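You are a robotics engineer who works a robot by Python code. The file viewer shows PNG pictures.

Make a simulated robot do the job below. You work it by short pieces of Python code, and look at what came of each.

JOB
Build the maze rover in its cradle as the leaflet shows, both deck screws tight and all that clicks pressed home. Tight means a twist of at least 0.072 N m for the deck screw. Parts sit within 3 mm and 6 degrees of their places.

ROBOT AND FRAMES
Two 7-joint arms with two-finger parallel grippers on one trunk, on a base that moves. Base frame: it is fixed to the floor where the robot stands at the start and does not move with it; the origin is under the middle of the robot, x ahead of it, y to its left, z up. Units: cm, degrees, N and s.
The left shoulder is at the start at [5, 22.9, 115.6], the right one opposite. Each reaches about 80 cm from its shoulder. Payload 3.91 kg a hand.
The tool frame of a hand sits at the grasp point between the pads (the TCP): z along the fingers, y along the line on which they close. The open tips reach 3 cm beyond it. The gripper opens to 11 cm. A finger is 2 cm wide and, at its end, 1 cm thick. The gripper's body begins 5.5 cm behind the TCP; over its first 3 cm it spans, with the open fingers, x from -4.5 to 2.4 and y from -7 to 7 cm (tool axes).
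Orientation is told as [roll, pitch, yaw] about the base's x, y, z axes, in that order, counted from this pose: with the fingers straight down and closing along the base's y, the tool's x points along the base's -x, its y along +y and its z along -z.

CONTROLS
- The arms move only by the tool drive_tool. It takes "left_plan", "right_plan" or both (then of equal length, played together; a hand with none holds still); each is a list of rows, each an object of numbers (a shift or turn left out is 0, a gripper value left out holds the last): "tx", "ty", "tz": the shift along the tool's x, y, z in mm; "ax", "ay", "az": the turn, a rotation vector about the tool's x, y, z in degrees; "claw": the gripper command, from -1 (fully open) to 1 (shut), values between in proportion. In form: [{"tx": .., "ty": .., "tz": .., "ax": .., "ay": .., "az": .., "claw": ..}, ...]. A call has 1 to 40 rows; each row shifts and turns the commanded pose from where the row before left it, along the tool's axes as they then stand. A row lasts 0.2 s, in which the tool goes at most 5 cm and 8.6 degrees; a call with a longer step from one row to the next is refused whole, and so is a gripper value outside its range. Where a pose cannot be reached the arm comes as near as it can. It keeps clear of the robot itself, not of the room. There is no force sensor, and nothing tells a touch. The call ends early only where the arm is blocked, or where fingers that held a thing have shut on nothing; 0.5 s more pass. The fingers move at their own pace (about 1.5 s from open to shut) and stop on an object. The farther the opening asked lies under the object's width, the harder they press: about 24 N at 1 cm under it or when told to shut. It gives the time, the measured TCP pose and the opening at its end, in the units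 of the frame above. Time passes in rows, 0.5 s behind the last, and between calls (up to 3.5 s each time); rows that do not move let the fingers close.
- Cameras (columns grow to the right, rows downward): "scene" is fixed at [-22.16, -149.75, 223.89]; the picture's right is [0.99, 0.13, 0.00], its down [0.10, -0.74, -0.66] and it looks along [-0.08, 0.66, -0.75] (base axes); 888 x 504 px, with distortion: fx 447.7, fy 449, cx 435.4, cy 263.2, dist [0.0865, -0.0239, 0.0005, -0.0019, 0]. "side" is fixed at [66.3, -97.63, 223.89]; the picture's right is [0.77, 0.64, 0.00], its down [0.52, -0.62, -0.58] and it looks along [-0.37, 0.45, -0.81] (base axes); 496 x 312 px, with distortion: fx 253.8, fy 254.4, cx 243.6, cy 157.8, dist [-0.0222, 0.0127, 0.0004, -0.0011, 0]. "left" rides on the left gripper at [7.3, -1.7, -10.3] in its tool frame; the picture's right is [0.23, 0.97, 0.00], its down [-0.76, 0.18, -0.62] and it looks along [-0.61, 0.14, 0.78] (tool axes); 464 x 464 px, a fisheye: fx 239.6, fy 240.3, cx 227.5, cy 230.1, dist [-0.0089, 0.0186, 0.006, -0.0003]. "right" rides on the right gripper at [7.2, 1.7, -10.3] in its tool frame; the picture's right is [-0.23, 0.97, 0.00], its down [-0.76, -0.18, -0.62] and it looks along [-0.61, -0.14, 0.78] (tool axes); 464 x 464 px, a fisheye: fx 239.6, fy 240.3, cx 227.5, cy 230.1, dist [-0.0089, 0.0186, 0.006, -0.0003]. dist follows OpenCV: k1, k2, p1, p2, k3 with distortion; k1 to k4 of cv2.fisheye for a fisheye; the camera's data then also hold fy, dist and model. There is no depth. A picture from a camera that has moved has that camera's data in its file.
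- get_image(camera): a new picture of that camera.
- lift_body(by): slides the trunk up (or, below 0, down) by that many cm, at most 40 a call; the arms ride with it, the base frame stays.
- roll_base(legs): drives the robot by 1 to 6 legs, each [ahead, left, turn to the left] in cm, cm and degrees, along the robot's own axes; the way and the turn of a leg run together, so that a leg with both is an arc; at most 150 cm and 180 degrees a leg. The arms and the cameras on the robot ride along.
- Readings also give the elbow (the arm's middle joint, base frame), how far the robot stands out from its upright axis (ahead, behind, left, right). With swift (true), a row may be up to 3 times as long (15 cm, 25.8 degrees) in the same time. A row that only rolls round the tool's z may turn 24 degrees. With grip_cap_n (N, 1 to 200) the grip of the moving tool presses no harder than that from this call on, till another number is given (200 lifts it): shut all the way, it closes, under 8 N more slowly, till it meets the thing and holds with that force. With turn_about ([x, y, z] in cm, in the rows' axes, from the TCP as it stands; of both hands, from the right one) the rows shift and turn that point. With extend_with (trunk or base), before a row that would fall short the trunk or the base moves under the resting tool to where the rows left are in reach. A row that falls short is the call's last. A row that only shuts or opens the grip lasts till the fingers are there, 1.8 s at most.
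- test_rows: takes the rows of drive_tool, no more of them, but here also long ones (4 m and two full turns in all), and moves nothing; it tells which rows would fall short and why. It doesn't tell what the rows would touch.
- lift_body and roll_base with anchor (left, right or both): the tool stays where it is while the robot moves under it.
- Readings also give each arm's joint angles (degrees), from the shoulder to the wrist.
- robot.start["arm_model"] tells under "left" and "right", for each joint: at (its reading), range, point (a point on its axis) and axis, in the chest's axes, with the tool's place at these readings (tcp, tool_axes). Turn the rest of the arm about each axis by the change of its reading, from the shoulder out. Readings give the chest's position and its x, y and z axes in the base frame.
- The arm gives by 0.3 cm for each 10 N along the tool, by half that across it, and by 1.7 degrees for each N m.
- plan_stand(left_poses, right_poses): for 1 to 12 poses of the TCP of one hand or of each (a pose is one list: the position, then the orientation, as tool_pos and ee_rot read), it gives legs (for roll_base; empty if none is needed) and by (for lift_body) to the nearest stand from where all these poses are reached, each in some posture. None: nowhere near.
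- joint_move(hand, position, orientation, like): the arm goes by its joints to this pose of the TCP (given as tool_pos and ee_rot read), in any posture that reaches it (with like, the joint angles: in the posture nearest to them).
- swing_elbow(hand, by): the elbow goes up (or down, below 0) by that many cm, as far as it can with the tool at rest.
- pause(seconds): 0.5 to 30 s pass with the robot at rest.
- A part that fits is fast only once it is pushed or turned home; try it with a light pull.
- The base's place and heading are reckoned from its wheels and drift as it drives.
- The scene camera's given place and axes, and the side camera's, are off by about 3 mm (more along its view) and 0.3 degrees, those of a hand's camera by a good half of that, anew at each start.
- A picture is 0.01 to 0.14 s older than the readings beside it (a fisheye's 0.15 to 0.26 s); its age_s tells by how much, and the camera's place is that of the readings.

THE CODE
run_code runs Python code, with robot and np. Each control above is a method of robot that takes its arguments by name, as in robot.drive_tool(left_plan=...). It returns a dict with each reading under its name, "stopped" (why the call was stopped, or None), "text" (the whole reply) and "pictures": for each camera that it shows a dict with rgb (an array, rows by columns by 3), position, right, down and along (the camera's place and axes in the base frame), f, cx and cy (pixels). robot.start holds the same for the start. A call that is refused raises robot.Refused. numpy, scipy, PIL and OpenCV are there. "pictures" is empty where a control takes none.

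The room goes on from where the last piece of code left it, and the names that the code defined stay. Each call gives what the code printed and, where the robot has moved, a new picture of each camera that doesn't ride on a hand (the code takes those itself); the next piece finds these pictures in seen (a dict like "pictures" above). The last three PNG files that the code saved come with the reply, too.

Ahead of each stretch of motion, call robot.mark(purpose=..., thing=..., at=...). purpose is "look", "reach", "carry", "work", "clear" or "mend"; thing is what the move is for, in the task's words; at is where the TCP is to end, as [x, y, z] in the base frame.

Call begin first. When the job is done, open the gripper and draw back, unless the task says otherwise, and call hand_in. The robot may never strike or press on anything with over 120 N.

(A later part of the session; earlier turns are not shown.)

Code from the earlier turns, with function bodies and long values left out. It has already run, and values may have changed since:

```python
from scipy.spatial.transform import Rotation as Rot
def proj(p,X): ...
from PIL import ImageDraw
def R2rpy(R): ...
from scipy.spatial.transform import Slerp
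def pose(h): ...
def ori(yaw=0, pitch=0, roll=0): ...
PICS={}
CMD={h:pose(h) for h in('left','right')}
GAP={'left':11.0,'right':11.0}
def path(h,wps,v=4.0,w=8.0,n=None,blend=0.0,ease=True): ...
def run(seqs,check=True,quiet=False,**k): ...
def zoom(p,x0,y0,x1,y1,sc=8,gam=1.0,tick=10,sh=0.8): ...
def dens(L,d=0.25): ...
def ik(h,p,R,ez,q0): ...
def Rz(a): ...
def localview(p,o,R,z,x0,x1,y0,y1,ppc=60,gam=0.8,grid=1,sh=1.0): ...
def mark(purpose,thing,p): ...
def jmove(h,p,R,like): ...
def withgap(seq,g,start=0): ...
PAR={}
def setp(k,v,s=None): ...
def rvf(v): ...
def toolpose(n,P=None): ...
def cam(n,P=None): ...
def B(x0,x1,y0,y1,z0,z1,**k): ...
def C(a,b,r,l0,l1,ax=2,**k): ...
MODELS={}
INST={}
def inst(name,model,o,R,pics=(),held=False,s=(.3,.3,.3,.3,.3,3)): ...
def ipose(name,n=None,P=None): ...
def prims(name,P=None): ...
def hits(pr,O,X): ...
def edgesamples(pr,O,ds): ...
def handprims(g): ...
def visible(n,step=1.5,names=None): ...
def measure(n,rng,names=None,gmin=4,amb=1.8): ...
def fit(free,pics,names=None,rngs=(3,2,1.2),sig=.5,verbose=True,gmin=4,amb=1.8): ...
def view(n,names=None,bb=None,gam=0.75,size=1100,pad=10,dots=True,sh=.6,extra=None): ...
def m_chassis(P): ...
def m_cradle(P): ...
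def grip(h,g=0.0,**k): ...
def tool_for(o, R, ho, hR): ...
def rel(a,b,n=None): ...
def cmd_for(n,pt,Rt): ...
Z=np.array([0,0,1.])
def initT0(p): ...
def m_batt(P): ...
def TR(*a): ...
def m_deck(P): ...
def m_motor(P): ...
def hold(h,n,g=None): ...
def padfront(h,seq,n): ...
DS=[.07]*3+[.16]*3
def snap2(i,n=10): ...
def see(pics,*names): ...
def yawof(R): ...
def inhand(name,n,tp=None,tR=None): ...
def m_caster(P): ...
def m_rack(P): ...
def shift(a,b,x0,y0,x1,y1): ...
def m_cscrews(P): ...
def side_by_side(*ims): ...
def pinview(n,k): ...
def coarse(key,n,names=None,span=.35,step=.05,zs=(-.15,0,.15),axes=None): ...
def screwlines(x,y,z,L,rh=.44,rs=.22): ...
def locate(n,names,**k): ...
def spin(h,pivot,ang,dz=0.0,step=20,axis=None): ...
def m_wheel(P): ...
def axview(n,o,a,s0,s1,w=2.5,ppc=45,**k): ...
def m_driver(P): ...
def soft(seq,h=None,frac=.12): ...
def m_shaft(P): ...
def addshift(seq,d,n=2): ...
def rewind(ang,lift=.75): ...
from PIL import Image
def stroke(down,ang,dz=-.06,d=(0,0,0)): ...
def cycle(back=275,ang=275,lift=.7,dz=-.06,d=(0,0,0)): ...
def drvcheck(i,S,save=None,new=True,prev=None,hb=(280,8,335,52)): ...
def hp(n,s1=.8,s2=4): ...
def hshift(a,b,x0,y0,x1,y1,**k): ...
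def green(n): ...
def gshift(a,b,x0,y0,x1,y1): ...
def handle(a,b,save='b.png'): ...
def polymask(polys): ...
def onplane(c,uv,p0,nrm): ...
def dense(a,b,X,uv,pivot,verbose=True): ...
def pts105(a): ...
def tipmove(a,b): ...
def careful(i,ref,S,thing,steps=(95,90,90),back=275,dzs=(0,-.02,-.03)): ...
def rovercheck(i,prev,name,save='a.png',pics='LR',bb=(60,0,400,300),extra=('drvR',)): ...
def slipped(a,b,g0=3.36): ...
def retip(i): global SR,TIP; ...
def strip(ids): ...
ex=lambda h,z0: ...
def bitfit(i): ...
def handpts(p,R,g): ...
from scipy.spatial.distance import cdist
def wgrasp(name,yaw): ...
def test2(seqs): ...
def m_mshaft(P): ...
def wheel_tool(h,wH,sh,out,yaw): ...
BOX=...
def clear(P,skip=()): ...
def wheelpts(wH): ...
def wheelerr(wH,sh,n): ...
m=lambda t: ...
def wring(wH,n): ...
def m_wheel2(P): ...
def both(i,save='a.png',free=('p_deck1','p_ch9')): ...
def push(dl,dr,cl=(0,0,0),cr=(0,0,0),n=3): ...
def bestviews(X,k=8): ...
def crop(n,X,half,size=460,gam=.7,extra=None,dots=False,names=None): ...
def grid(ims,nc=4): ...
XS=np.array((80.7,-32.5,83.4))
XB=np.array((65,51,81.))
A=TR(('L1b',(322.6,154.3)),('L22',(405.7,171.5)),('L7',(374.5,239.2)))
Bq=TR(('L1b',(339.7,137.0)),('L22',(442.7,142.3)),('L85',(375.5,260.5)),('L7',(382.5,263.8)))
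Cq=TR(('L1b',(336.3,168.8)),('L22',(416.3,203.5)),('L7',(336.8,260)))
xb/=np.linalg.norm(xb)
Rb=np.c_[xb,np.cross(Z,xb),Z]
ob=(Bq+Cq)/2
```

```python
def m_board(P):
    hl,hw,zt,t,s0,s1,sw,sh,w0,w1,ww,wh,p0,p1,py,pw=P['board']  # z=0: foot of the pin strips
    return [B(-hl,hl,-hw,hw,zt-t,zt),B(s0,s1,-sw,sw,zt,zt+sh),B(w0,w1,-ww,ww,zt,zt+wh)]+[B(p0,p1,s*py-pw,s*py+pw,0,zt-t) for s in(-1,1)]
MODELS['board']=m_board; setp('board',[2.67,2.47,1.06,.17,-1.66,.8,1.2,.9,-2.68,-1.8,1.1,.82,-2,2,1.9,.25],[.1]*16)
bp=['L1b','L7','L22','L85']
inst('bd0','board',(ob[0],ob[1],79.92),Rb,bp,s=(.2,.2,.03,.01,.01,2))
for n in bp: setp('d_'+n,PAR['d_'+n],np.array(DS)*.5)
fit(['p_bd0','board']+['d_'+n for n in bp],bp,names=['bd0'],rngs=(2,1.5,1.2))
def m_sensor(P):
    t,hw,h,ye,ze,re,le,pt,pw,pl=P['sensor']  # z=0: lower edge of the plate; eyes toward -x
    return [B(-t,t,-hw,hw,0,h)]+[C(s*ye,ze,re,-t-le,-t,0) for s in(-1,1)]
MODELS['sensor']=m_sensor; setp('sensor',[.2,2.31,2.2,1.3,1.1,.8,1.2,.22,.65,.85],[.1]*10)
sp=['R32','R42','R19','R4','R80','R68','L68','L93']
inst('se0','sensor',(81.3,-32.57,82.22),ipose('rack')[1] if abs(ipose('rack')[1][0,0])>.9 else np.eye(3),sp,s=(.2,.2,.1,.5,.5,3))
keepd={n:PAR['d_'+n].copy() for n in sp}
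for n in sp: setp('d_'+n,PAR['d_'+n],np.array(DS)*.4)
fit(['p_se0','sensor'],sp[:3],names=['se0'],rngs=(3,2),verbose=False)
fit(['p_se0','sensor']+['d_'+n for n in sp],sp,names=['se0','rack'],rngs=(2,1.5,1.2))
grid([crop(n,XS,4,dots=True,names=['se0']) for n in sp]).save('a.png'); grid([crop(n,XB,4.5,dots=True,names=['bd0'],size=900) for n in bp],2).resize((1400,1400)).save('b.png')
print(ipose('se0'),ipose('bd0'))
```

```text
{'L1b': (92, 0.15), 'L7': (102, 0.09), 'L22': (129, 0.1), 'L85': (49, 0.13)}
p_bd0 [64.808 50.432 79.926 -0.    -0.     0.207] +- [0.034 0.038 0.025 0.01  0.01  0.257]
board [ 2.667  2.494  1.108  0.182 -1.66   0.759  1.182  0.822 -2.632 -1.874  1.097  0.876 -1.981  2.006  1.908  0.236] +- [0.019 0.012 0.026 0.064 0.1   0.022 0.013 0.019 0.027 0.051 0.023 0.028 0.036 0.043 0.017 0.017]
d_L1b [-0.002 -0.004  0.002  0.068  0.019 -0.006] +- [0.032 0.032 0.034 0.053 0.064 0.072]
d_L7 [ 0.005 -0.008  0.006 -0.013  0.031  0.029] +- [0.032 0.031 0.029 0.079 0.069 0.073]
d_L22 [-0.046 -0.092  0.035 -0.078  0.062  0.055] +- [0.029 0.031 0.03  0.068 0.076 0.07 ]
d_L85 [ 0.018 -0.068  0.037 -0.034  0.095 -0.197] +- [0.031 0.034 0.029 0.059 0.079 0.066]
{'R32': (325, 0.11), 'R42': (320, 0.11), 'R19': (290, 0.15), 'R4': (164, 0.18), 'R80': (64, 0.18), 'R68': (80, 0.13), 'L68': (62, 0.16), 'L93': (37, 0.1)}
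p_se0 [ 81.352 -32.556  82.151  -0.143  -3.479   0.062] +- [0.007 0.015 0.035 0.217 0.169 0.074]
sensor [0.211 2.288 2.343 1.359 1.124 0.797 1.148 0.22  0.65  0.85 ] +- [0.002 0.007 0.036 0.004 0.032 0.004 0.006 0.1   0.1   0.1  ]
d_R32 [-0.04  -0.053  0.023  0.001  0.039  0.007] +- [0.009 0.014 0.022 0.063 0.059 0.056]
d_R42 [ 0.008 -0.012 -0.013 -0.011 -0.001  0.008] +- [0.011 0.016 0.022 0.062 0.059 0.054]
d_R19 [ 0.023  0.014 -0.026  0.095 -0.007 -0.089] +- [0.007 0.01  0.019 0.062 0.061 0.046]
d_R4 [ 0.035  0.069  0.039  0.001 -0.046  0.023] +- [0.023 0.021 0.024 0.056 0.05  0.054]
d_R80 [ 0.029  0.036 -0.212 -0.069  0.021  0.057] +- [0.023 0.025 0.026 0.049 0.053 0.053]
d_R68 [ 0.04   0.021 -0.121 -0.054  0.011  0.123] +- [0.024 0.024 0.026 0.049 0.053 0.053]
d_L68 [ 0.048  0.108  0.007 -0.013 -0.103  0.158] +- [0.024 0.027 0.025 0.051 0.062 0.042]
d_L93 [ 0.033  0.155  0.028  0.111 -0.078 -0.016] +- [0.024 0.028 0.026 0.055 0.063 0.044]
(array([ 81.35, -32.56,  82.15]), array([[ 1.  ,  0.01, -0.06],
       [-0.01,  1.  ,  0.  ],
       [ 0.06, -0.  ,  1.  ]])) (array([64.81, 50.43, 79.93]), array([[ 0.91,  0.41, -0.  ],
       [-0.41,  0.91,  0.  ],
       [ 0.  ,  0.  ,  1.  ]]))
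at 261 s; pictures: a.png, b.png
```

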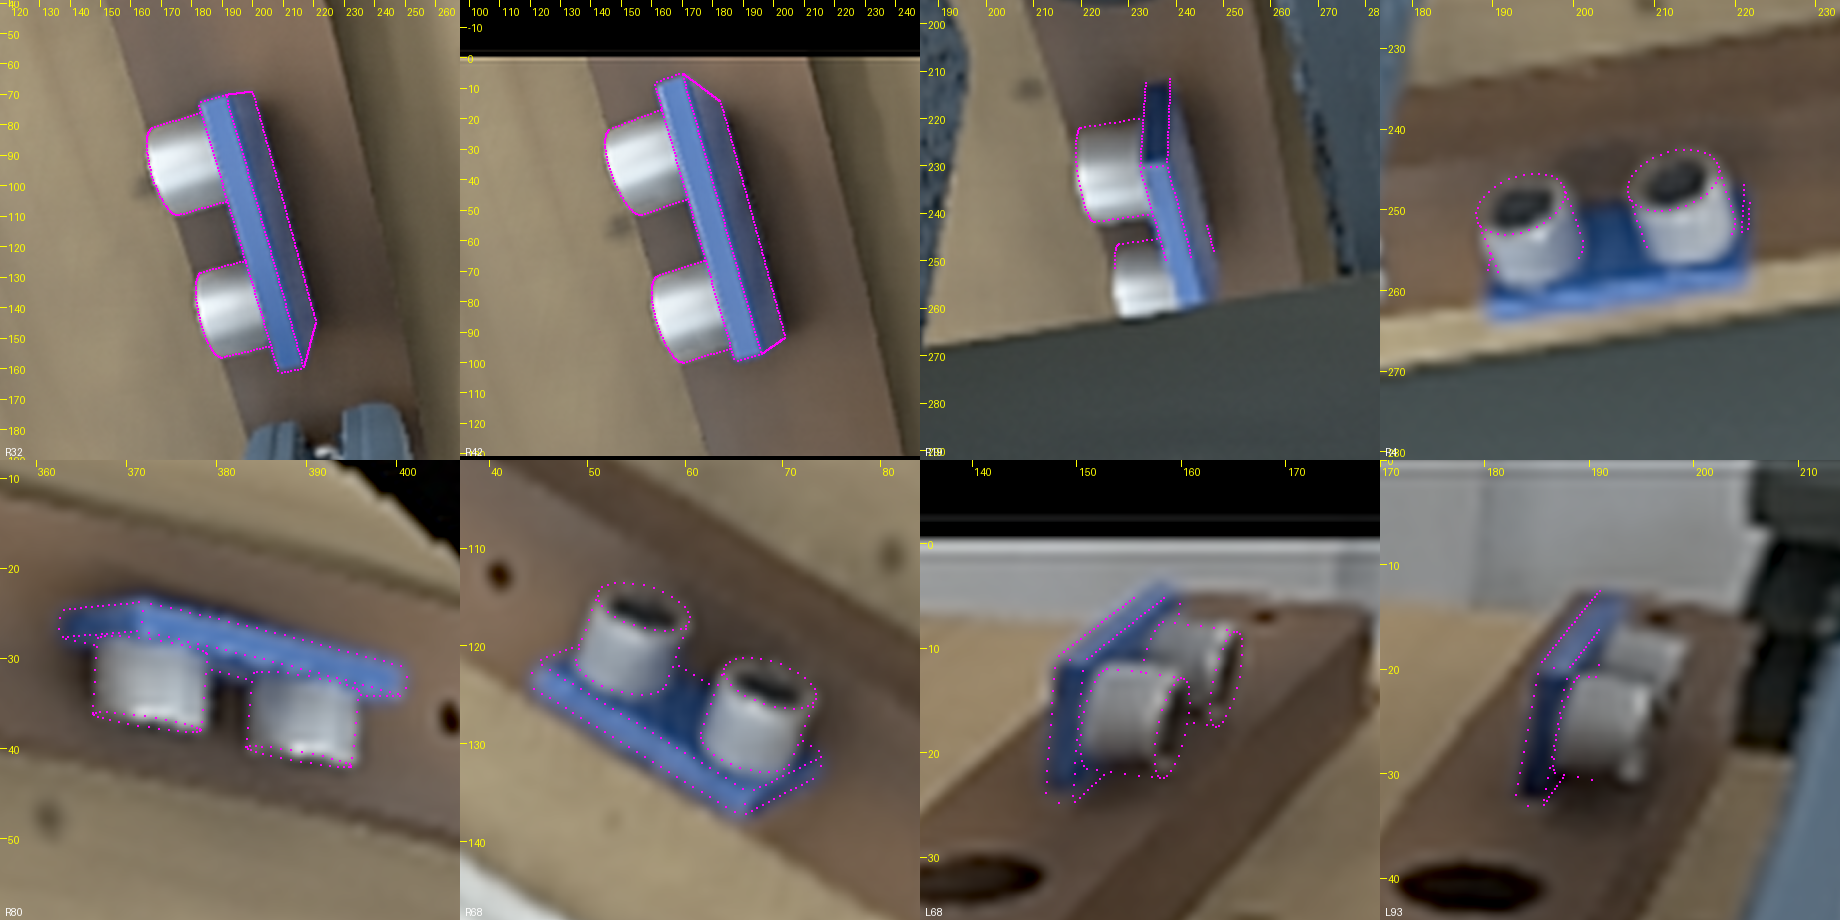

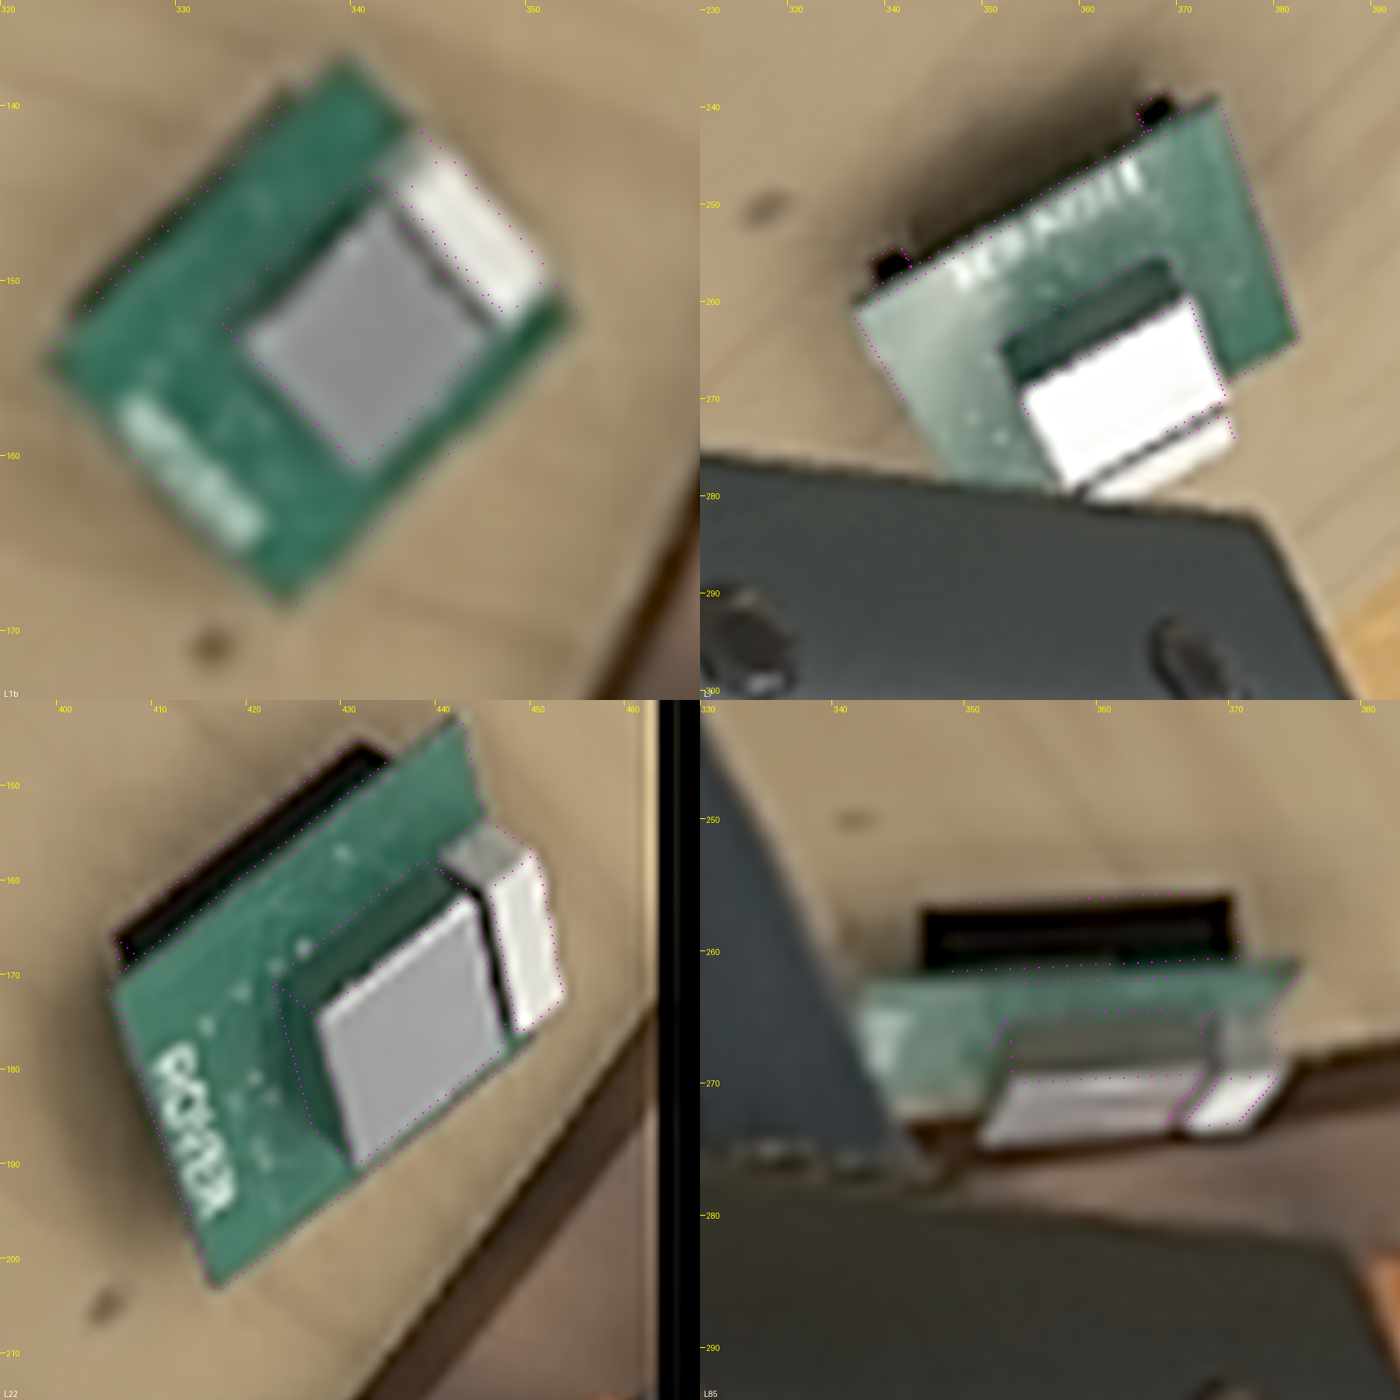

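```python
BOX.pop('shafts'); BOX['wheelR']=((69.5,-14.6,82),(75.4,-12.6,87.9)); BOX['wheelL']=((69.8,-.9,82),(75.7,1.0,87.9)); BOX['board']=((61.3,47,79.9),(68.3,53.8,82)); BOX['omni']=((55,57,79.9),(85,75,85))
F=ori(180); o,R=ipose('se0'); pS=o+R@[-.1,0,3.4]; RS=R@F
o,R=ipose('bd0'); pB=o+R@[-.25,0,1.11+3.1]; RB=R@F; print(pS,R2rpy(RS),pB,R2rpy(RB))
keep=dict(CMD); S0=push(.2,.2,n=1); S0={h:s[:1] for h,s in S0.items()}
for h in S0: CMD[h]=S0[h][-1]
pr,Rr=CMD['right']; pl,Rl=CMD['left']
sl=lambda A,B_:(lambda t:Slerp([0,1],Rot.from_matrix(np.array([A,B_])))(t).as_matrix())
mr=sl(Rr,RS); ml=sl(Rl,RB); gk=dict(GAP); GAP['left']=GAP['right']=7.3
sL=path('left',[(pl-Rl[:,2]*3.5,Rl,7.3),((69,26,91),ml(.55),5.5),(pB+Z*2.5,RB,4.0)],blend=.8,v=4.2,w=7.5)
sR=path('right',[(pr-Rr[:,2]*3.5,Rr,7.3),((77,-26,90.5),mr(.5),6.8),(pS+Z*3.2,RS,6.2)],blend=.8,v=4.2,w=7.5)
n=max(len(sL),len(sR)); print(len(sL),len(sR))
print([clear(handpts(*a)) for a in sR]); print([clear(handpts(*a)) for a in sL])
CMD.update(keep); GAP.update(gk)
sR=S0['right']+[(pr,Rr,7.3)]+sR; sL=S0['left']+[(pl,Rl,7.3)]+sL
print(test2({'right':sR,'left':sL}))
for ez in(103,110): print(ik('left',pB,RB,ez,[70,80,-90,110,-100,75,0]),ik('right',pS,RS,ez,[70,50,-90,90,-100,75,60]))
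```

```text
[ 81.05 -32.55  85.54] [-1.54 -3.12 23.94] [64.58 50.54 84.14] [0. 0. 0.]
15 17
[('wheelR', 0.6), ('wheelR', 1.6), ('wheelR', 2.1), ('wheelR', 2.7), ('wheelR', 3.3), ('rack', 3.5), ('rack', 3.8), ('sensor', 3.3), ('sensor', 2.3), ('sensor', 1.6), ('sensor', 1.5), ('sensor', 1.3), ('sensor', 1.2), ('sensor', 1.2), ('sensor', 1.2), ('sensor', 1.2), ('sensor', 1.4)]
[('wheelL', 0.7), ('wheelL', 3.4), ('table', 5.8), ('table', 6.0), ('table', 6.2), ('table', 6.5), ('driver', 5.0), ('driver', 3.7), ('driver', 3.3), ('driver', 3.5), ('driver', 3.5), ('board', 3.1), ('board', 2.2), ('board', 1.8), ('board', 1.6)]
every row is in reach
(array([ 167.46,  114.7 , -168.58,   99.64, -114.12,   91.82,  -19.78]), np.float64(1.816879091620649e-09), array([ 34.53,  51.18, 103.  ])) (array([  52.  ,   47.27,  -52.8 ,   84.95, -117.08,   91.51,   28.21]), np.float64(2.842170943040401e-14), array([ 52.53, -44.85, 103.  ]))
(array([ -19.54,   79.69,    5.35,   99.64, -102.28,   77.59,  -15.1 ]), np.float64(7.105427357601002e-14), array([ 35.45,  53.37, 110.  ])) (array([  73.36,   52.52,  -85.85,   84.95, -101.36,   77.22,   33.2 ]), np.float64(3.375077994860476e-13), array([ 53.9 , -46.57, 110.  ]))
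at 261 s; pictures: scene, side
```

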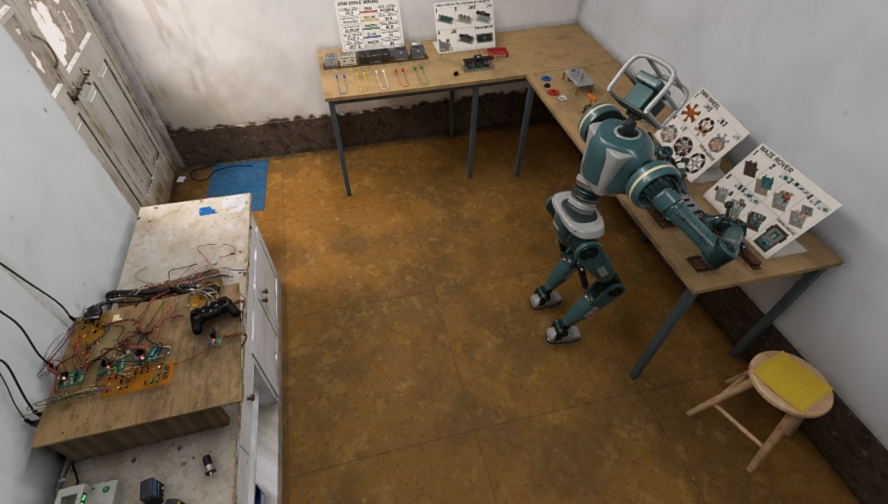

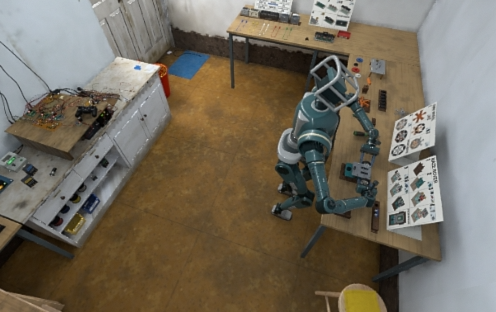

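```python
import types
used=set()
def names(c):
    s=set(c.co_names)
    for k in c.co_consts:
        if isinstance(k,types.CodeType): s|=names(k)
    return s
import dis
def globs(c):
    s={i.argval for i in dis.get_instructions(c) if i.opname in('LOAD_GLOBAL','LOAD_NAME')}
    for k in c.co_consts:
        if isinstance(k,types.CodeType): s|=globs(k)
    return s
U={}
for k,v in list(globals().items()):
    if isinstance(v,types.FunctionType) and v.__globals__ is globals():
        for g in globs(v.__code__):
            if g in globals() and not callable(globals()[g]) and not isinstance(globals()[g],types.ModuleType): U.setdefault(g,[]).append(k)
print({k:v[:4] for k,v in U.items()})
```

```text
{'robot': ['avgpic', 'test', 'run', 'mark'], 'RB': ['rpy2R', 'R2rpy', 'ori', 'f'], 'AM': ['fk'], 'RW': ['W2B', 'B2W', 'pose', 'chest'], 'ANG': ['P6'], 'ST': ['upd', 'pose', 'snap', 'report'], 'PICS': ['snap', 'toolpose', 'cam', 'visible'], 'GAP': ['path', 'run'], 'CMD': ['path', 'report', 'test', 'run'], 'LOG': ['run'], 'LF0': ['leaf'], 'LFs': ['leaf'], 'PAR': ['setp', 'toolpose', 'cam', 'ipose'], 'PRI': ['setp', 'fit'], 'MN': ['toolpose', 'cam', 'initT0'], 'INST': ['inst', 'ipose', 'prims', 'visible'], 'MODELS': ['prims'], 'PTS': ['fit'], 'DS': ['snap2', 'bestviews'], 'Z': ['spin', 'ex', 'rewind', 'stroke'], 'TIP': ['drvcheck', 'rewind', 'stroke', 'tipmove'], 'WC': ['wgrasp'], 'TW': ['wgrasp'], 'BOX': ['clear'], 'TIPD': ['both'], 'aL': ['push'], 'aR': ['push']}
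at 261 s; pictures: none, as the robot has not moved
```

```python
RBd=RB.copy(); RB=np.diag([-1.,1,-1]); print(R2rpy(RS),R2rpy(RBd),R2rpy(pose('right')[1]),R2rpy(CMD['right'][1]))
assert np.allclose(ori(180),F)
keep=dict(CMD); gk=dict(GAP)
for h in S0: CMD[h]=S0[h][-1]
GAP['left']=GAP['right']=7.3
sL=soft(path('left',[(pl-Rl[:,2]*3.5,Rl,7.3),((69,26,91),ml(.55),5.5),(pB+Z*2.5,RBd,4.0)],blend=.8,v=4.2,w=7.5,n=17))
sR=soft(path('right',[(pr-Rr[:,2]*3.5,Rr,7.3),((77,-26,91.5),mr(.5),6.8),(pS+Z*3.2,RS,6.2)],blend=.8,v=4.2,w=7.5))
CMD.update(keep); GAP.update(gk)
mark('clear','wheels',pl); run({'right':S0['right']+[(pr,Rr,7.3)],'left':S0['left']+[(pl,Rl,7.3)]})
snap2(94,8)
mark('reach','sensor',sR[-1][0]); run({'right':sR+[sR[-1]],'left':sL+[sL[-1]]})
snap2(95,12)
side_by_side(*[zoom(PICS[n],40,0,420,330,2.4,.8) for n in('L94','R94')]).save('b.png')
side_by_side(*[zoom(PICS[n],40,0,420,330,2.4,.8) for n in('L95','R95')]).save('a.png')
```

```text
[  0.11   3.48 179.44] [ -0.     0.   155.54] [  0.2  62.4 -91.4] [ -0.    62.   -91.62]
t=261.7 right at [ 72.31 -15.94  86.02] rpy [ -0.1  61.9 -91.7] err [-0.24  0.09  0.04] rot [-0.1   0.05  0.01] gap 7.32 q [46.7, 57.9, -70.5, 95.8, -48.1, 49.4, -86.4] elbow [ 47.71 -48.44 103.82] chest z 115.72
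t=261.7 left at [72.7   2.46 86.27] rpy [-0.3 62.1 88.4] err [-0.11  0.05  0.03] rot [ 0.16 -0.14  0.21] gap 7.32 q [49.8, 41.9, -73.8, 96.8, -64.2, 40.9, -68.7] elbow [ 54.27  42.04 100.26] chest z 115.72
t=265.5 right at [ 80.84 -32.45  88.92] rpy [  0.2   3.3 179.2] err [-0.2   0.09  0.18] rot [-0.09  0.18 -0.24] gap 6.39 q [80.4, 53.7, -90.1, 87.2, -97.4, 79.2, 34.4] elbow [ 54.04 -46.87 111.95] chest z 115.64
t=265.5 left at [64.62 50.52 86.65] rpy [  0.2   0.3 155.3] err [ 0.04 -0.02  0.01] rot [-0.31 -0.19 -0.24] gap 4.05 q [58.9, 92.1, -78.0, 101.4, -92.6, 70.9, -14.1] elbow [ 36.58  54.   115.48] chest z 115.64
at 266 s; pictures: scene, side, b.png, a.png
```

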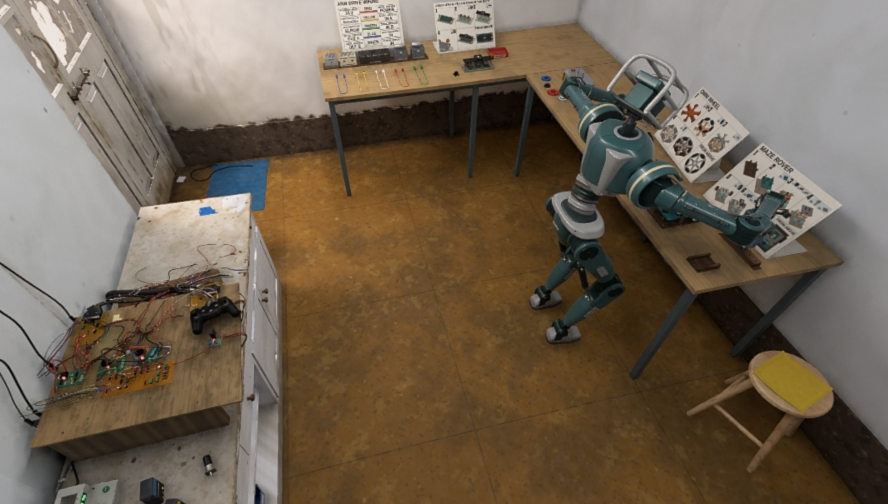

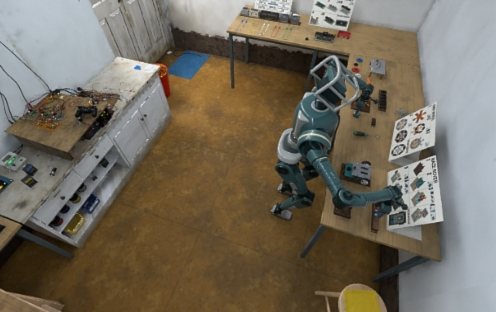

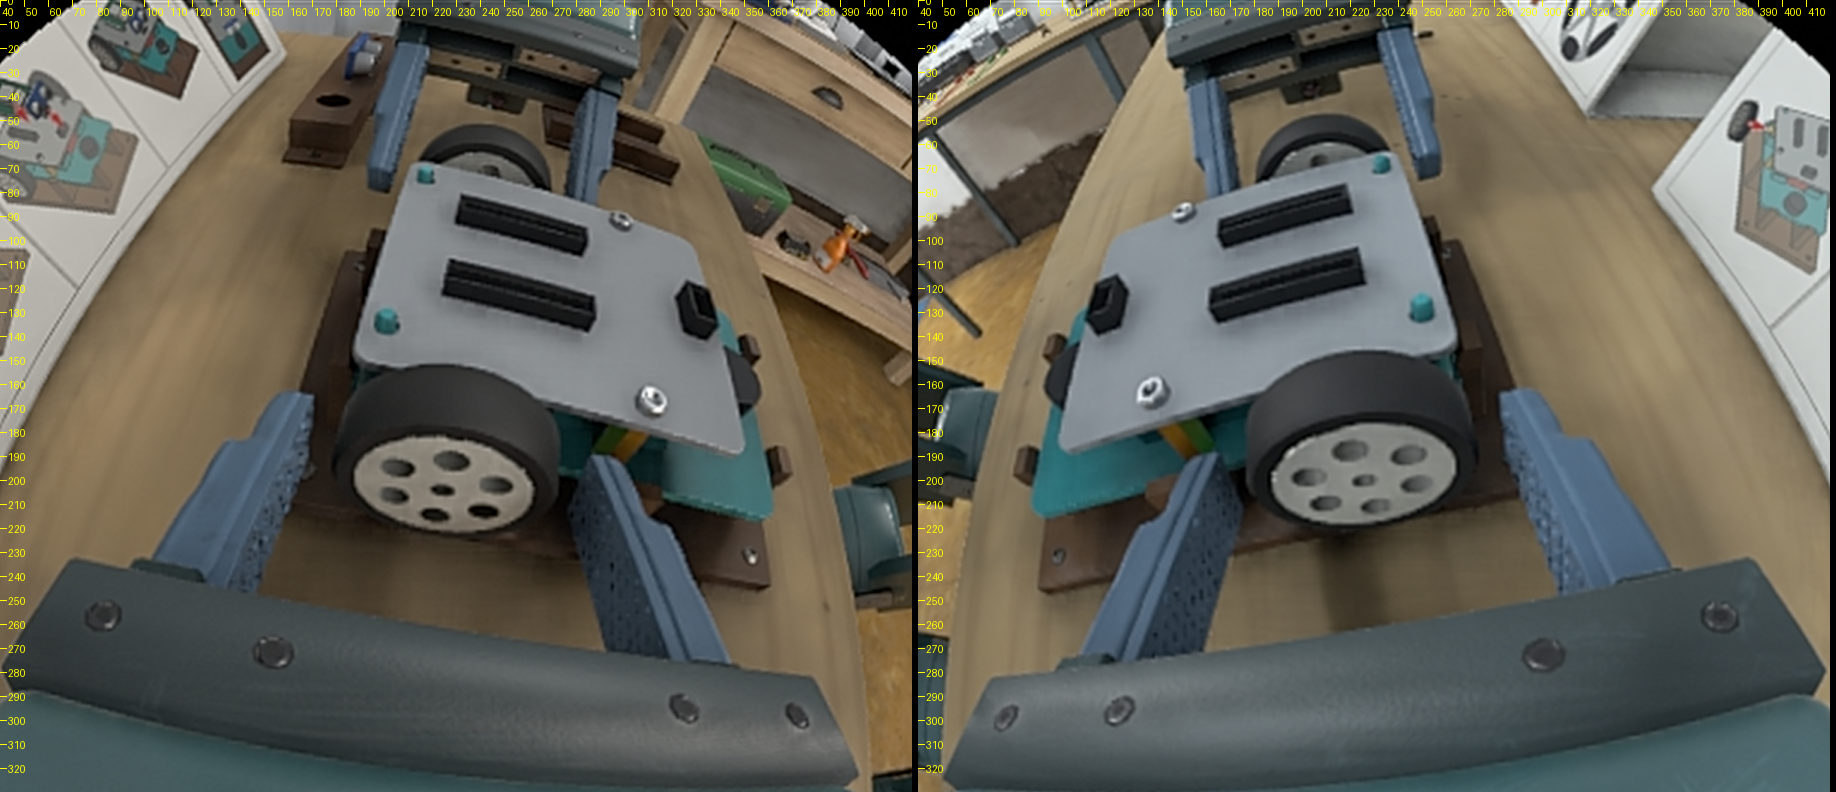

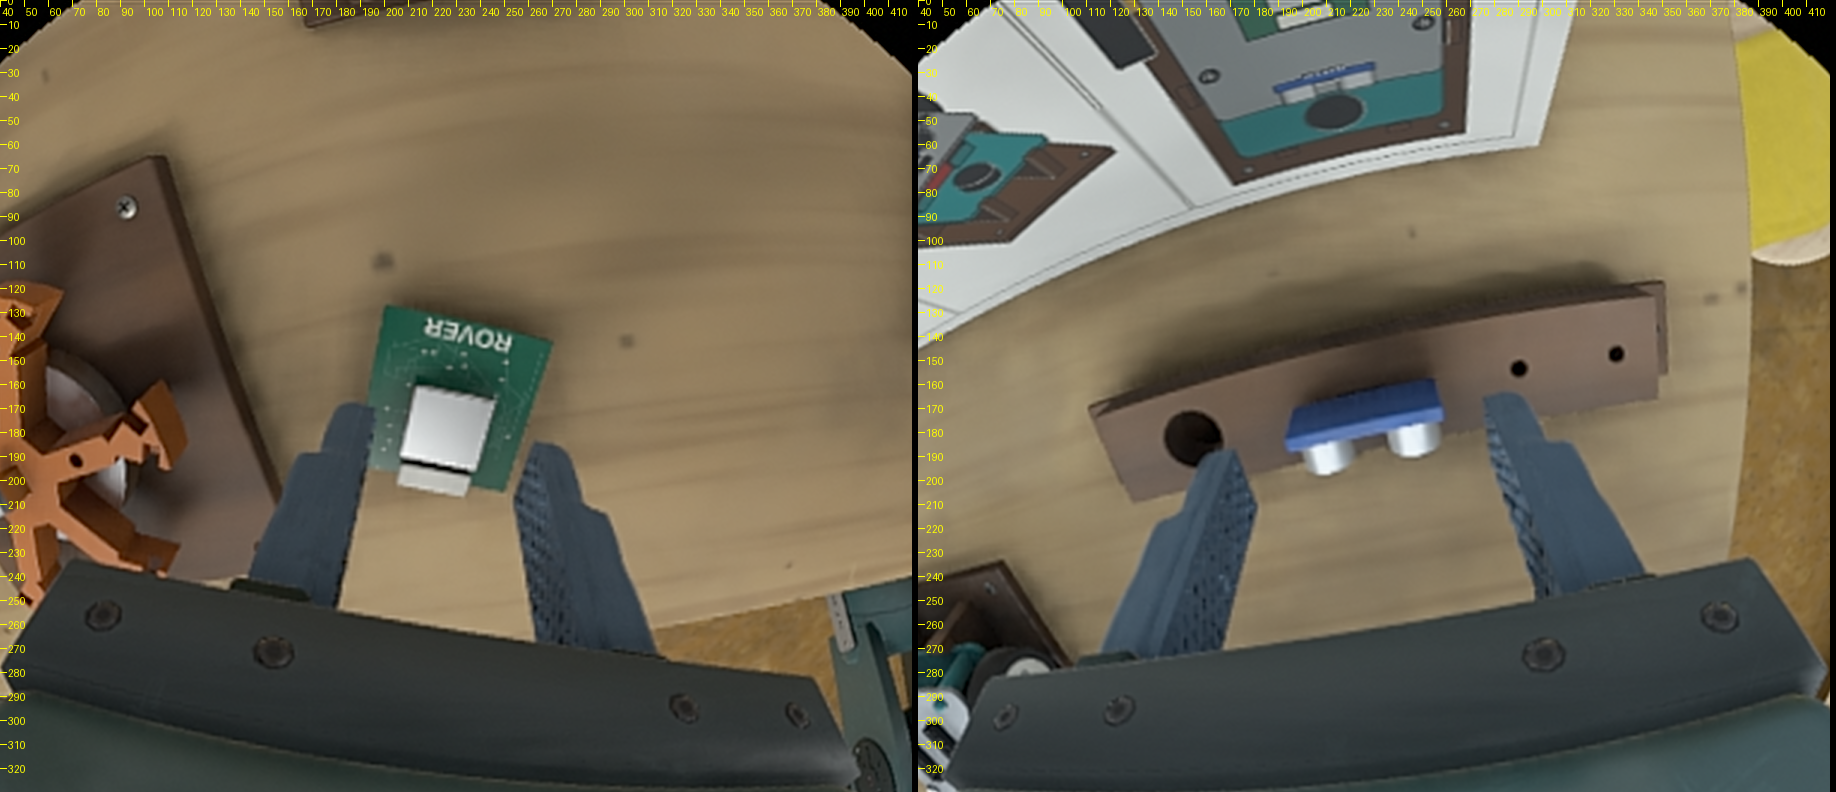

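```python
see('L95','bd0'); see('R95','se0','rack')
locate('L95',['bd0'],verbose=False); locate('R95',['se0','rack'],verbose=False)
fit(['p_bd0','board','d_L95']+['d_'+n for n in bp],bp+['L95'],names=['bd0'],rngs=(2,1.2))
fit(['p_se0','sensor','d_R95'],sp+['R95'],names=['se0','rack'],rngs=(2,1.2))
for n in('L95','R95'): print(n,toolpose(n)[0]-PICS[n]['cmd'][0],np.degrees(Rot.from_matrix(toolpose(n)[1]@PICS[n]['cmd'][1].T).as_rotvec()))
side_by_side(view('L95',names=['bd0'],size=900),view('R95',names=['se0'],size=900)).save('a.png')
```

```text
{'L1b': (87, 0.15), 'L7': (102, 0.12), 'L22': (118, 0.12), 'L85': (49, 0.12), 'L95': (275, 0.18)}
p_bd0 [64.802 50.422 79.923  0.001 -0.     0.398] +- [0.034 0.035 0.024 0.01  0.01  0.162]
board [ 2.67   2.485  1.1    0.13  -1.626  0.776  1.165  0.827 -2.605 -1.83   1.086  0.867 -1.965  2.019  1.907  0.236] +- [0.024 0.008 0.025 0.07  0.026 0.024 0.006 0.018 0.027 0.027 0.01  0.027 0.038 0.056 0.017 0.017]
d_L95 [-0.056  0.036  0.108 -0.066  0.065  0.008] +- [0.034 0.035 0.046 0.148 0.15  0.139]
d_L1b [ 0.001 -0.007  0.001  0.056  0.012 -0.013] +- [0.031 0.032 0.034 0.052 0.064 0.072]
d_L7 [ 0.005 -0.012 -0.003 -0.018  0.018  0.035] +- [0.032 0.029 0.029 0.078 0.068 0.071]
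d_L22 [-0.039 -0.093  0.027 -0.106  0.054  0.043] +- [0.028 0.031 0.03  0.067 0.075 0.069]
d_L85 [ 0.024 -0.07   0.034 -0.045  0.092 -0.211] +- [0.031 0.034 0.029 0.059 0.079 0.066]
{'R32': (321, 0.13), 'R42': (321, 0.12), 'R19': (288, 0.16), 'R4': (162, 0.19), 'R80': (68, 0.23), 'R68': (76, 0.15), 'L68': (61, 0.19), 'L93': (38, 0.09), 'R95': (561, 0.2)}
p_se0 [ 81.356 -32.554  82.214  -0.213  -3.811   0.103] +- [0.004 0.004 0.023 0.181 0.143 0.059]
sensor [0.213 2.278 2.248 1.357 1.072 0.795 1.145 0.22  0.65  0.85 ] +- [0.002 0.004 0.026 0.003 0.024 0.003 0.006 0.1   0.1   0.1  ]
d_R95 [ 0.049 -0.111 -0.14   0.022 -0.194 -0.02 ] +- [0.013 0.013 0.015 0.088 0.109 0.039]
L95 [-0.02 -0.01  0.14] [-0.34 -0.18 -0.21]
R95 [-0.13 -0.03  0.04] [-0.02  0.   -0.23]
at 266 s; pictures: a.png
```

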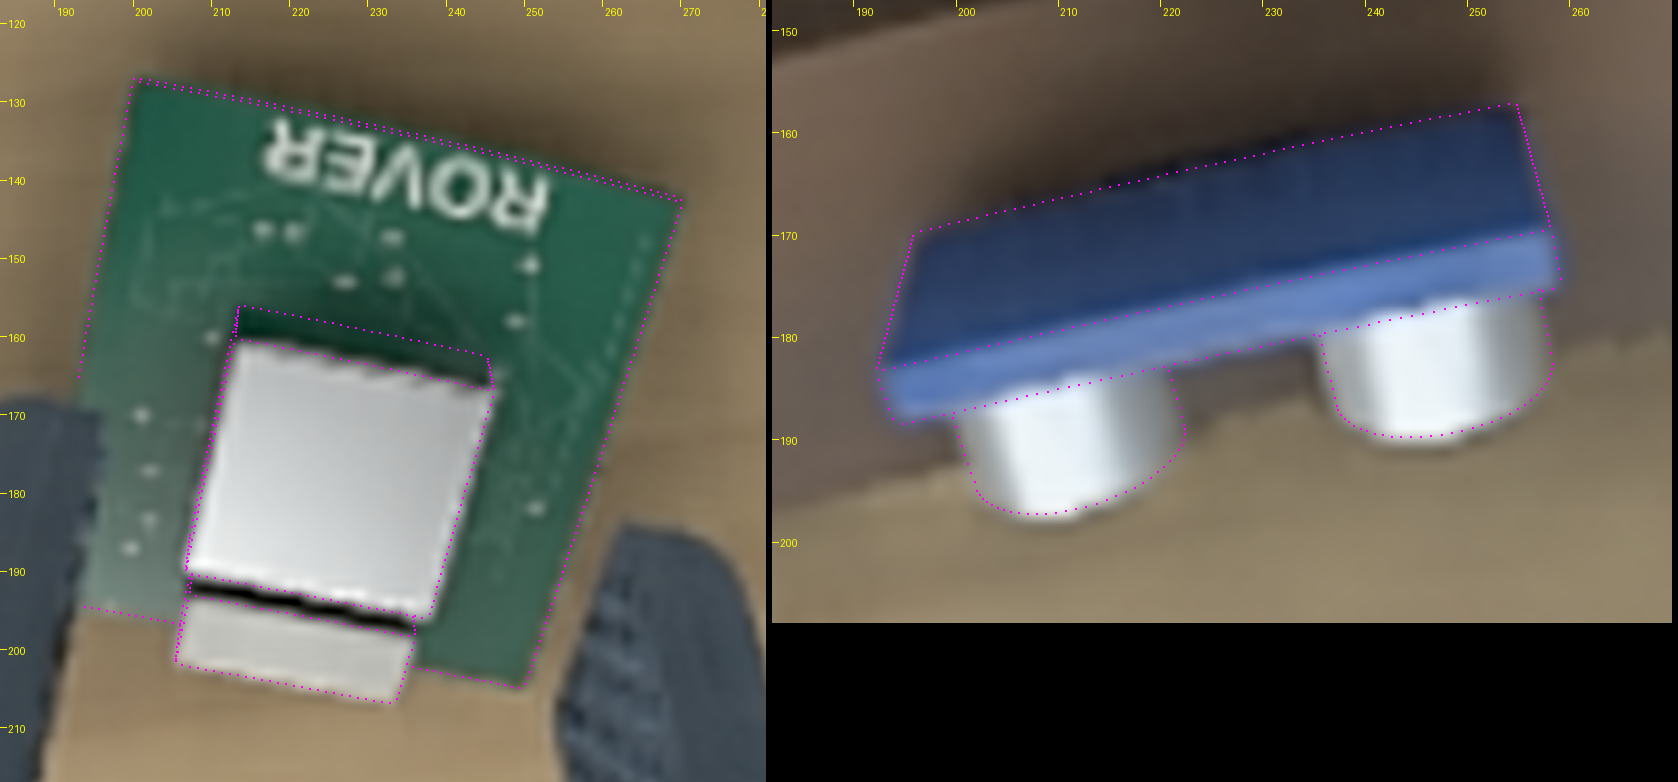

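```python
o,R=ipose('se0'); pS=o+R@[-.05,0,3.35]-np.array([-.13,-.03,.04])
o,R=ipose('bd0'); pB=o+R@[-.25,0,1.10+3.1]-np.array([-.02,-.01,.1])
sR=path('right',[(pS,RS,5.6)],n=4); sL=path('left',[(pB,RBd,3.4)],n=4)
mark('reach','sensor',pS); run({'right':soft(sR),'left':soft(sL)})
run({'right':hold('right',1,0.),'left':hold('left',1,0.)},check=False)
snap2(96,12)
o,R=ipose('bd0'); inst('bd1','board',o,R,['L96'],s=(.1,.1,.005,.2,.2,1)); o,R=ipose('se0'); inst('se1','sensor',o,R,['R96'],s=(.03,.06,.01,.3,.5,.7)); see('R96','rack')
locate('L96',['bd1'],verbose=False); locate('R96',['se1','rack'],verbose=False)
fit(['p_bd1','d_L96'],['L96'],names=['bd1'],rngs=(2,1.2)); fit(['p_se1','d_R96'],['R96'],names=['se1','rack'],rngs=(2,1.2))
for n,a,b,mdl in(('L96','bd1','bdH','board'),('R96','se1','seH','sensor')):
    tp,tR=toolpose(n); o,R=ipose(a); inst(b,mdl,tR.T@(o-tp),tR.T@R,[],held=True,s=(.05,.05,.04,.5,.7,.5)); INST[b]['via']={}; print(b,ipose(b),tp-PICS[n]['cmd'][0])
side_by_side(view('L96',names=['bd1'],size=900),view('R96',names=['se1'],size=900)).save('a.png')
```

```text
t=266.8 right at [ 81.05 -32.6   85.55] rpy [  0.2   3.3 179.3] err [-0.16 -0.09  0.04] rot [-0.09  0.18 -0.14] gap 5.63 q [77.0, 52.4, -91.0, 84.7, -99.0, 75.4, 33.6] elbow [ 54.17 -46.63 110.93] chest z 115.64
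t=266.8 left at [64.55 50.45 84.17] rpy [  0.1   0.2 155.2] err [-0.04 -0.09  0.15] rot [-0.17 -0.14 -0.34] gap 3.43 q [56.5, 90.3, -79.7, 99.9, -93.9, 66.9, -13.7] elbow [ 36.7   53.97 114.84] chest z 115.64
t=267.9 right at [ 81.05 -32.56  85.56] rpy [  0.    3.4 179.4] err [-0.17 -0.05  0.05] rot [ 0.11  0.08 -0.03] gap 4.48 q [77.0, 52.4, -90.9, 84.8, -99.0, 75.3, 33.6] elbow [ 54.17 -46.63 110.93] chest z 115.64
t=267.9 left at [64.55 50.4  84.17] rpy [  0.1   0.2 155.2] err [-0.05 -0.14  0.15] rot [-0.17 -0.14 -0.34] gap 2.3 q [56.5, 90.3, -79.7, 100.0, -94.0, 66.9, -13.6] elbow [ 36.7   53.97 114.84] chest z 115.64
{'L96': (186, 0.16)}
p_bd1 [64.841 50.296 79.923  0.06   0.02  -0.65 ] +- [0.059 0.058 0.005 0.186 0.177 0.233]
d_L96 [-0.019  0.062 -0.03  -0.014 -0.004  0.018] +- [0.058 0.057 0.022 0.153 0.149 0.158]
{'R96': (639, 0.16)}
p_se1 [ 81.333 -32.557  82.212  -0.134   2.626  -0.164] +- [0.008 0.016 0.01  0.258 0.216 0.179]
d_R96 [ 0.057  0.002 -0.037 -0.006  0.004 -0.072] +- [0.007 0.019 0.008 0.112 0.116 0.047]
bdH (array([ 0.32, -0.03,  4.25]), array([[ 1.,  0.,  0.],
       [ 0., -1.,  0.],
       [ 0., -0., -1.]])) [-0.07 -0.12  0.14]
seH (array([ 0.  , -0.03,  3.32]), array([[ 1.  , -0.  ,  0.04],
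       [-0.  , -1.  , -0.01],
       [ 0.04,  0.01, -1.  ]])) [-0.08 -0.08  0.01]
at 268 s; pictures: scene, side, a.png
```

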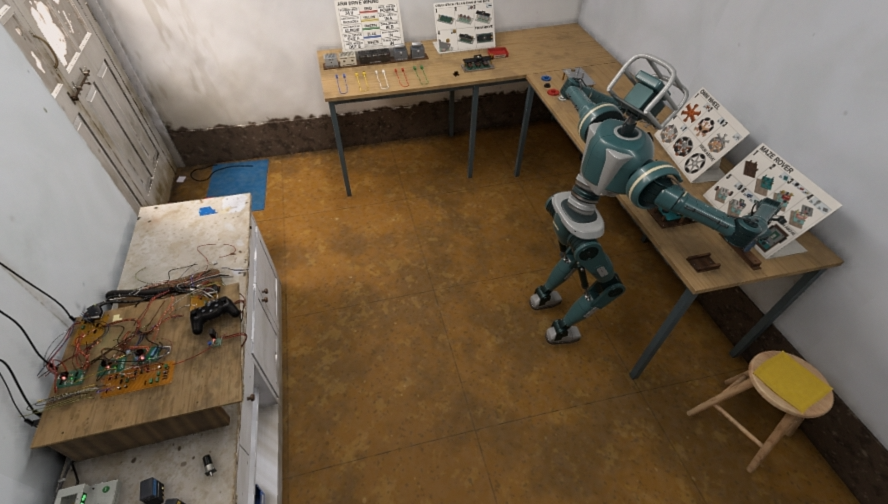

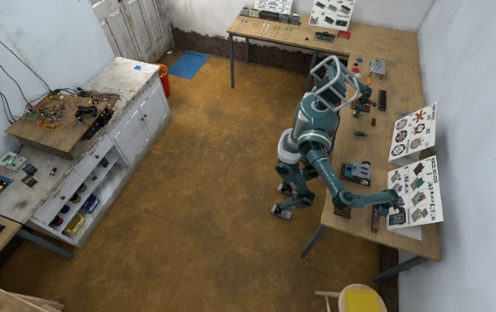

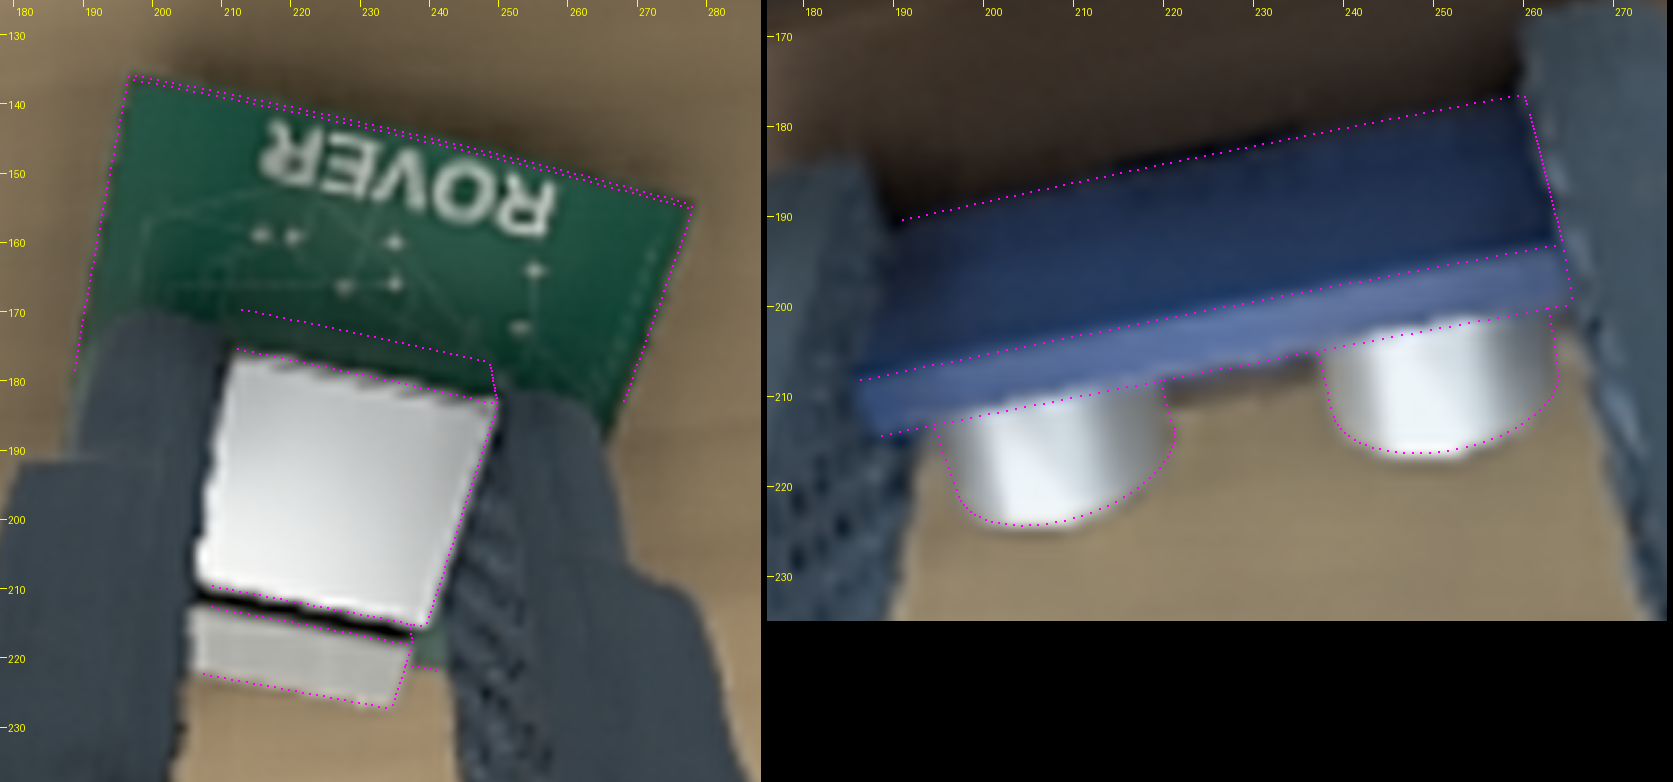

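```python
see('L94 R94','cradle','deck1','ch9')
for n in('L94','R94'): locate(n,['cradle','deck1'],verbose=False)
o,R=ipose('w1H','R93'); inst('w1f','wheel2',o,R,['L94','R94'],s=(.2,.2,.2,2,2,2)); o,R=ipose('w2H','L93'); inst('w2f','wheel2',o,R,['L94','R94'],s=(.2,.2,.2,2,2,2))
fit(['d_L94','d_R94','p_deck1','p_ch9','p_w1f','p_w2f'],['L94','R94'],rngs=(2,1.2)); od,Rd=ipose('deck1')
for k in('w1f','w2f'): o,R=ipose(k); print(k,Rd.T@(o-od),Rd.T@R[:,2])
def tool_at(name,o,R):
    oh,Rh=ipose(name); Rt=R@Rh.T; return o-Rt@oh,Rt
Rflat=Rz(np.degrees(np.arctan2(Rd[1,0],Rd[0,0])))
pSh,RSh=tool_at('seH',od+Rd@[-2.8,0,.85+.85+1.0],Rflat); print(pSh,R2rpy(RSh))
pW,RWt=np.array([69.5,11,93.5]),ori(167)
def fakecam(h,p,R):
    c=dict(cam(h[0].upper()+'96')); T=R@c['tR'].T; c.update(position=p+T@(c['position']-c['tp']),right=T@c['right'],down=T@c['down'],along=T@c['along']); return c
print(proj(fakecam('left',pW,RWt),np.array([od+Rd@[-2.8,0,z] for z in(0,2.7,5)])))
pr,Rr=CMD['right']; pl,Rl=CMD['left']; mr=sl(Rr,RSh)
sR=path('right',[(pr+[-.04,0,2.0],Rr),(pr+[-2,3,8],mr(.4)),(pSh+[2.5,-4,1.6],RSh),(pSh,RSh)],blend=.6,n=14)
sL=path('left',[(pl+Z*3,Rl),(pl+[.8,-7,6.5],sl(Rl,RWt)(.2)),(pW,RWt)],blend=.8,n=14)
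for a,b in zip(sR,sL): print(a[0].round(1),clear(a[0]+np.array([[0,0,4.2],[-1.4,2.3,3.3],[0,-2.3,3.3]])@a[1].T),clear(b[0]+np.array([[x,y,4.3] for x in(-3,3) for y in(-2.5,2.5)])@b[1].T),round(cdist(handpts(a[0],a[1],4.5),handpts(b[0],b[1],2.3)).min(),1))
print(test2({'right':sR,'left':sL}))
```

```text
{'L94': (1497, 0.15), 'R94': (1527, 0.16)}
d_L94 [ 0.029 -0.012 -0.017  0.006  0.027 -0.045] +- [0.011 0.009 0.015 0.065 0.047 0.046]
d_R94 [-0.15  -0.021 -0.053 -0.122 -0.024 -0.001] +- [0.011 0.008 0.014 0.065 0.045 0.042]
p_deck1 [67.965 -6.702 86.565  0.025  0.009 -0.664] +- [0.007 0.007 0.006 0.07  0.053 0.054]
p_ch9 [67.941 -6.652 83.382 -0.    -0.002 -0.688] +- [0.009 0.009 0.008 0.02  0.019 0.07 ]
p_w1f [ 72.464 -12.695  85.005  -0.43    0.076   0.026] +- [0.009 0.008 0.011 0.127 0.218 0.143]
p_w2f [72.729 -0.832 85.004 -0.233  0.103 -0.137] +- [0.009 0.009 0.011 0.126 0.238 0.142]
w1f [ 4.62 -5.9  -1.56] [-0.   -1.    0.01]
w2f [ 4.65  5.96 -1.56] [0.01 1.   0.  ]
[65.03 -6.7  92.58] [ -0.33   2.25 178.82]
[[394.45 214.47]
 [407.57 230.6 ]
 [419.71 246.39]]
[ 81.1 -32.4  86.9] ('sensor', 0.0) ('board', 0.0) 68.3
[ 80.5 -31.5  89.5] ('sensor', 0.8) ('board', 1.6) 65.4
[ 79.7 -30.3  91.9] ('sensor', 3.2) ('board', 3.2) 61.2
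[ 78.6 -28.5  93.3] ('sensor', 5.0) ('board', 4.4) 56.3
[ 77.1 -26.1  93.6] ('sensor', 6.8) ('driver', 4.2) 50.6
[ 75.6 -23.7  93.7] ('wheelR', 7.3) ('driver', 3.8) 44.8
[ 74.1 -21.3  93.8] ('wheelR', 5.1) ('driver', 4.1) 38.8
[ 72.6 -18.8  93.9] ('wheelR', 3.3) ('driver', 4.4) 32.8
[ 71.1 -16.4  94. ] ('wheelR', 2.6) ('driver', 4.7) 26.9
[ 69.5 -13.9  94.1] ('wheelR', 2.0) ('driver', 5.8) 21.1
[ 68.  -11.5  94.1] ('rover', 2.4) ('driver', 8.4) 15.3
[66.6 -9.1 93.5] ('rover', 1.9) ('table', 8.9) 9.5
[65.5 -7.5 92.9] ('rover', 1.3) ('wheelL', 8.2) 5.9
[65.  -6.7 92.6] ('rover', 0.9) ('wheelL', 7.0) 4.1
every row is in reach
at 268 s; pictures: scene, side
```

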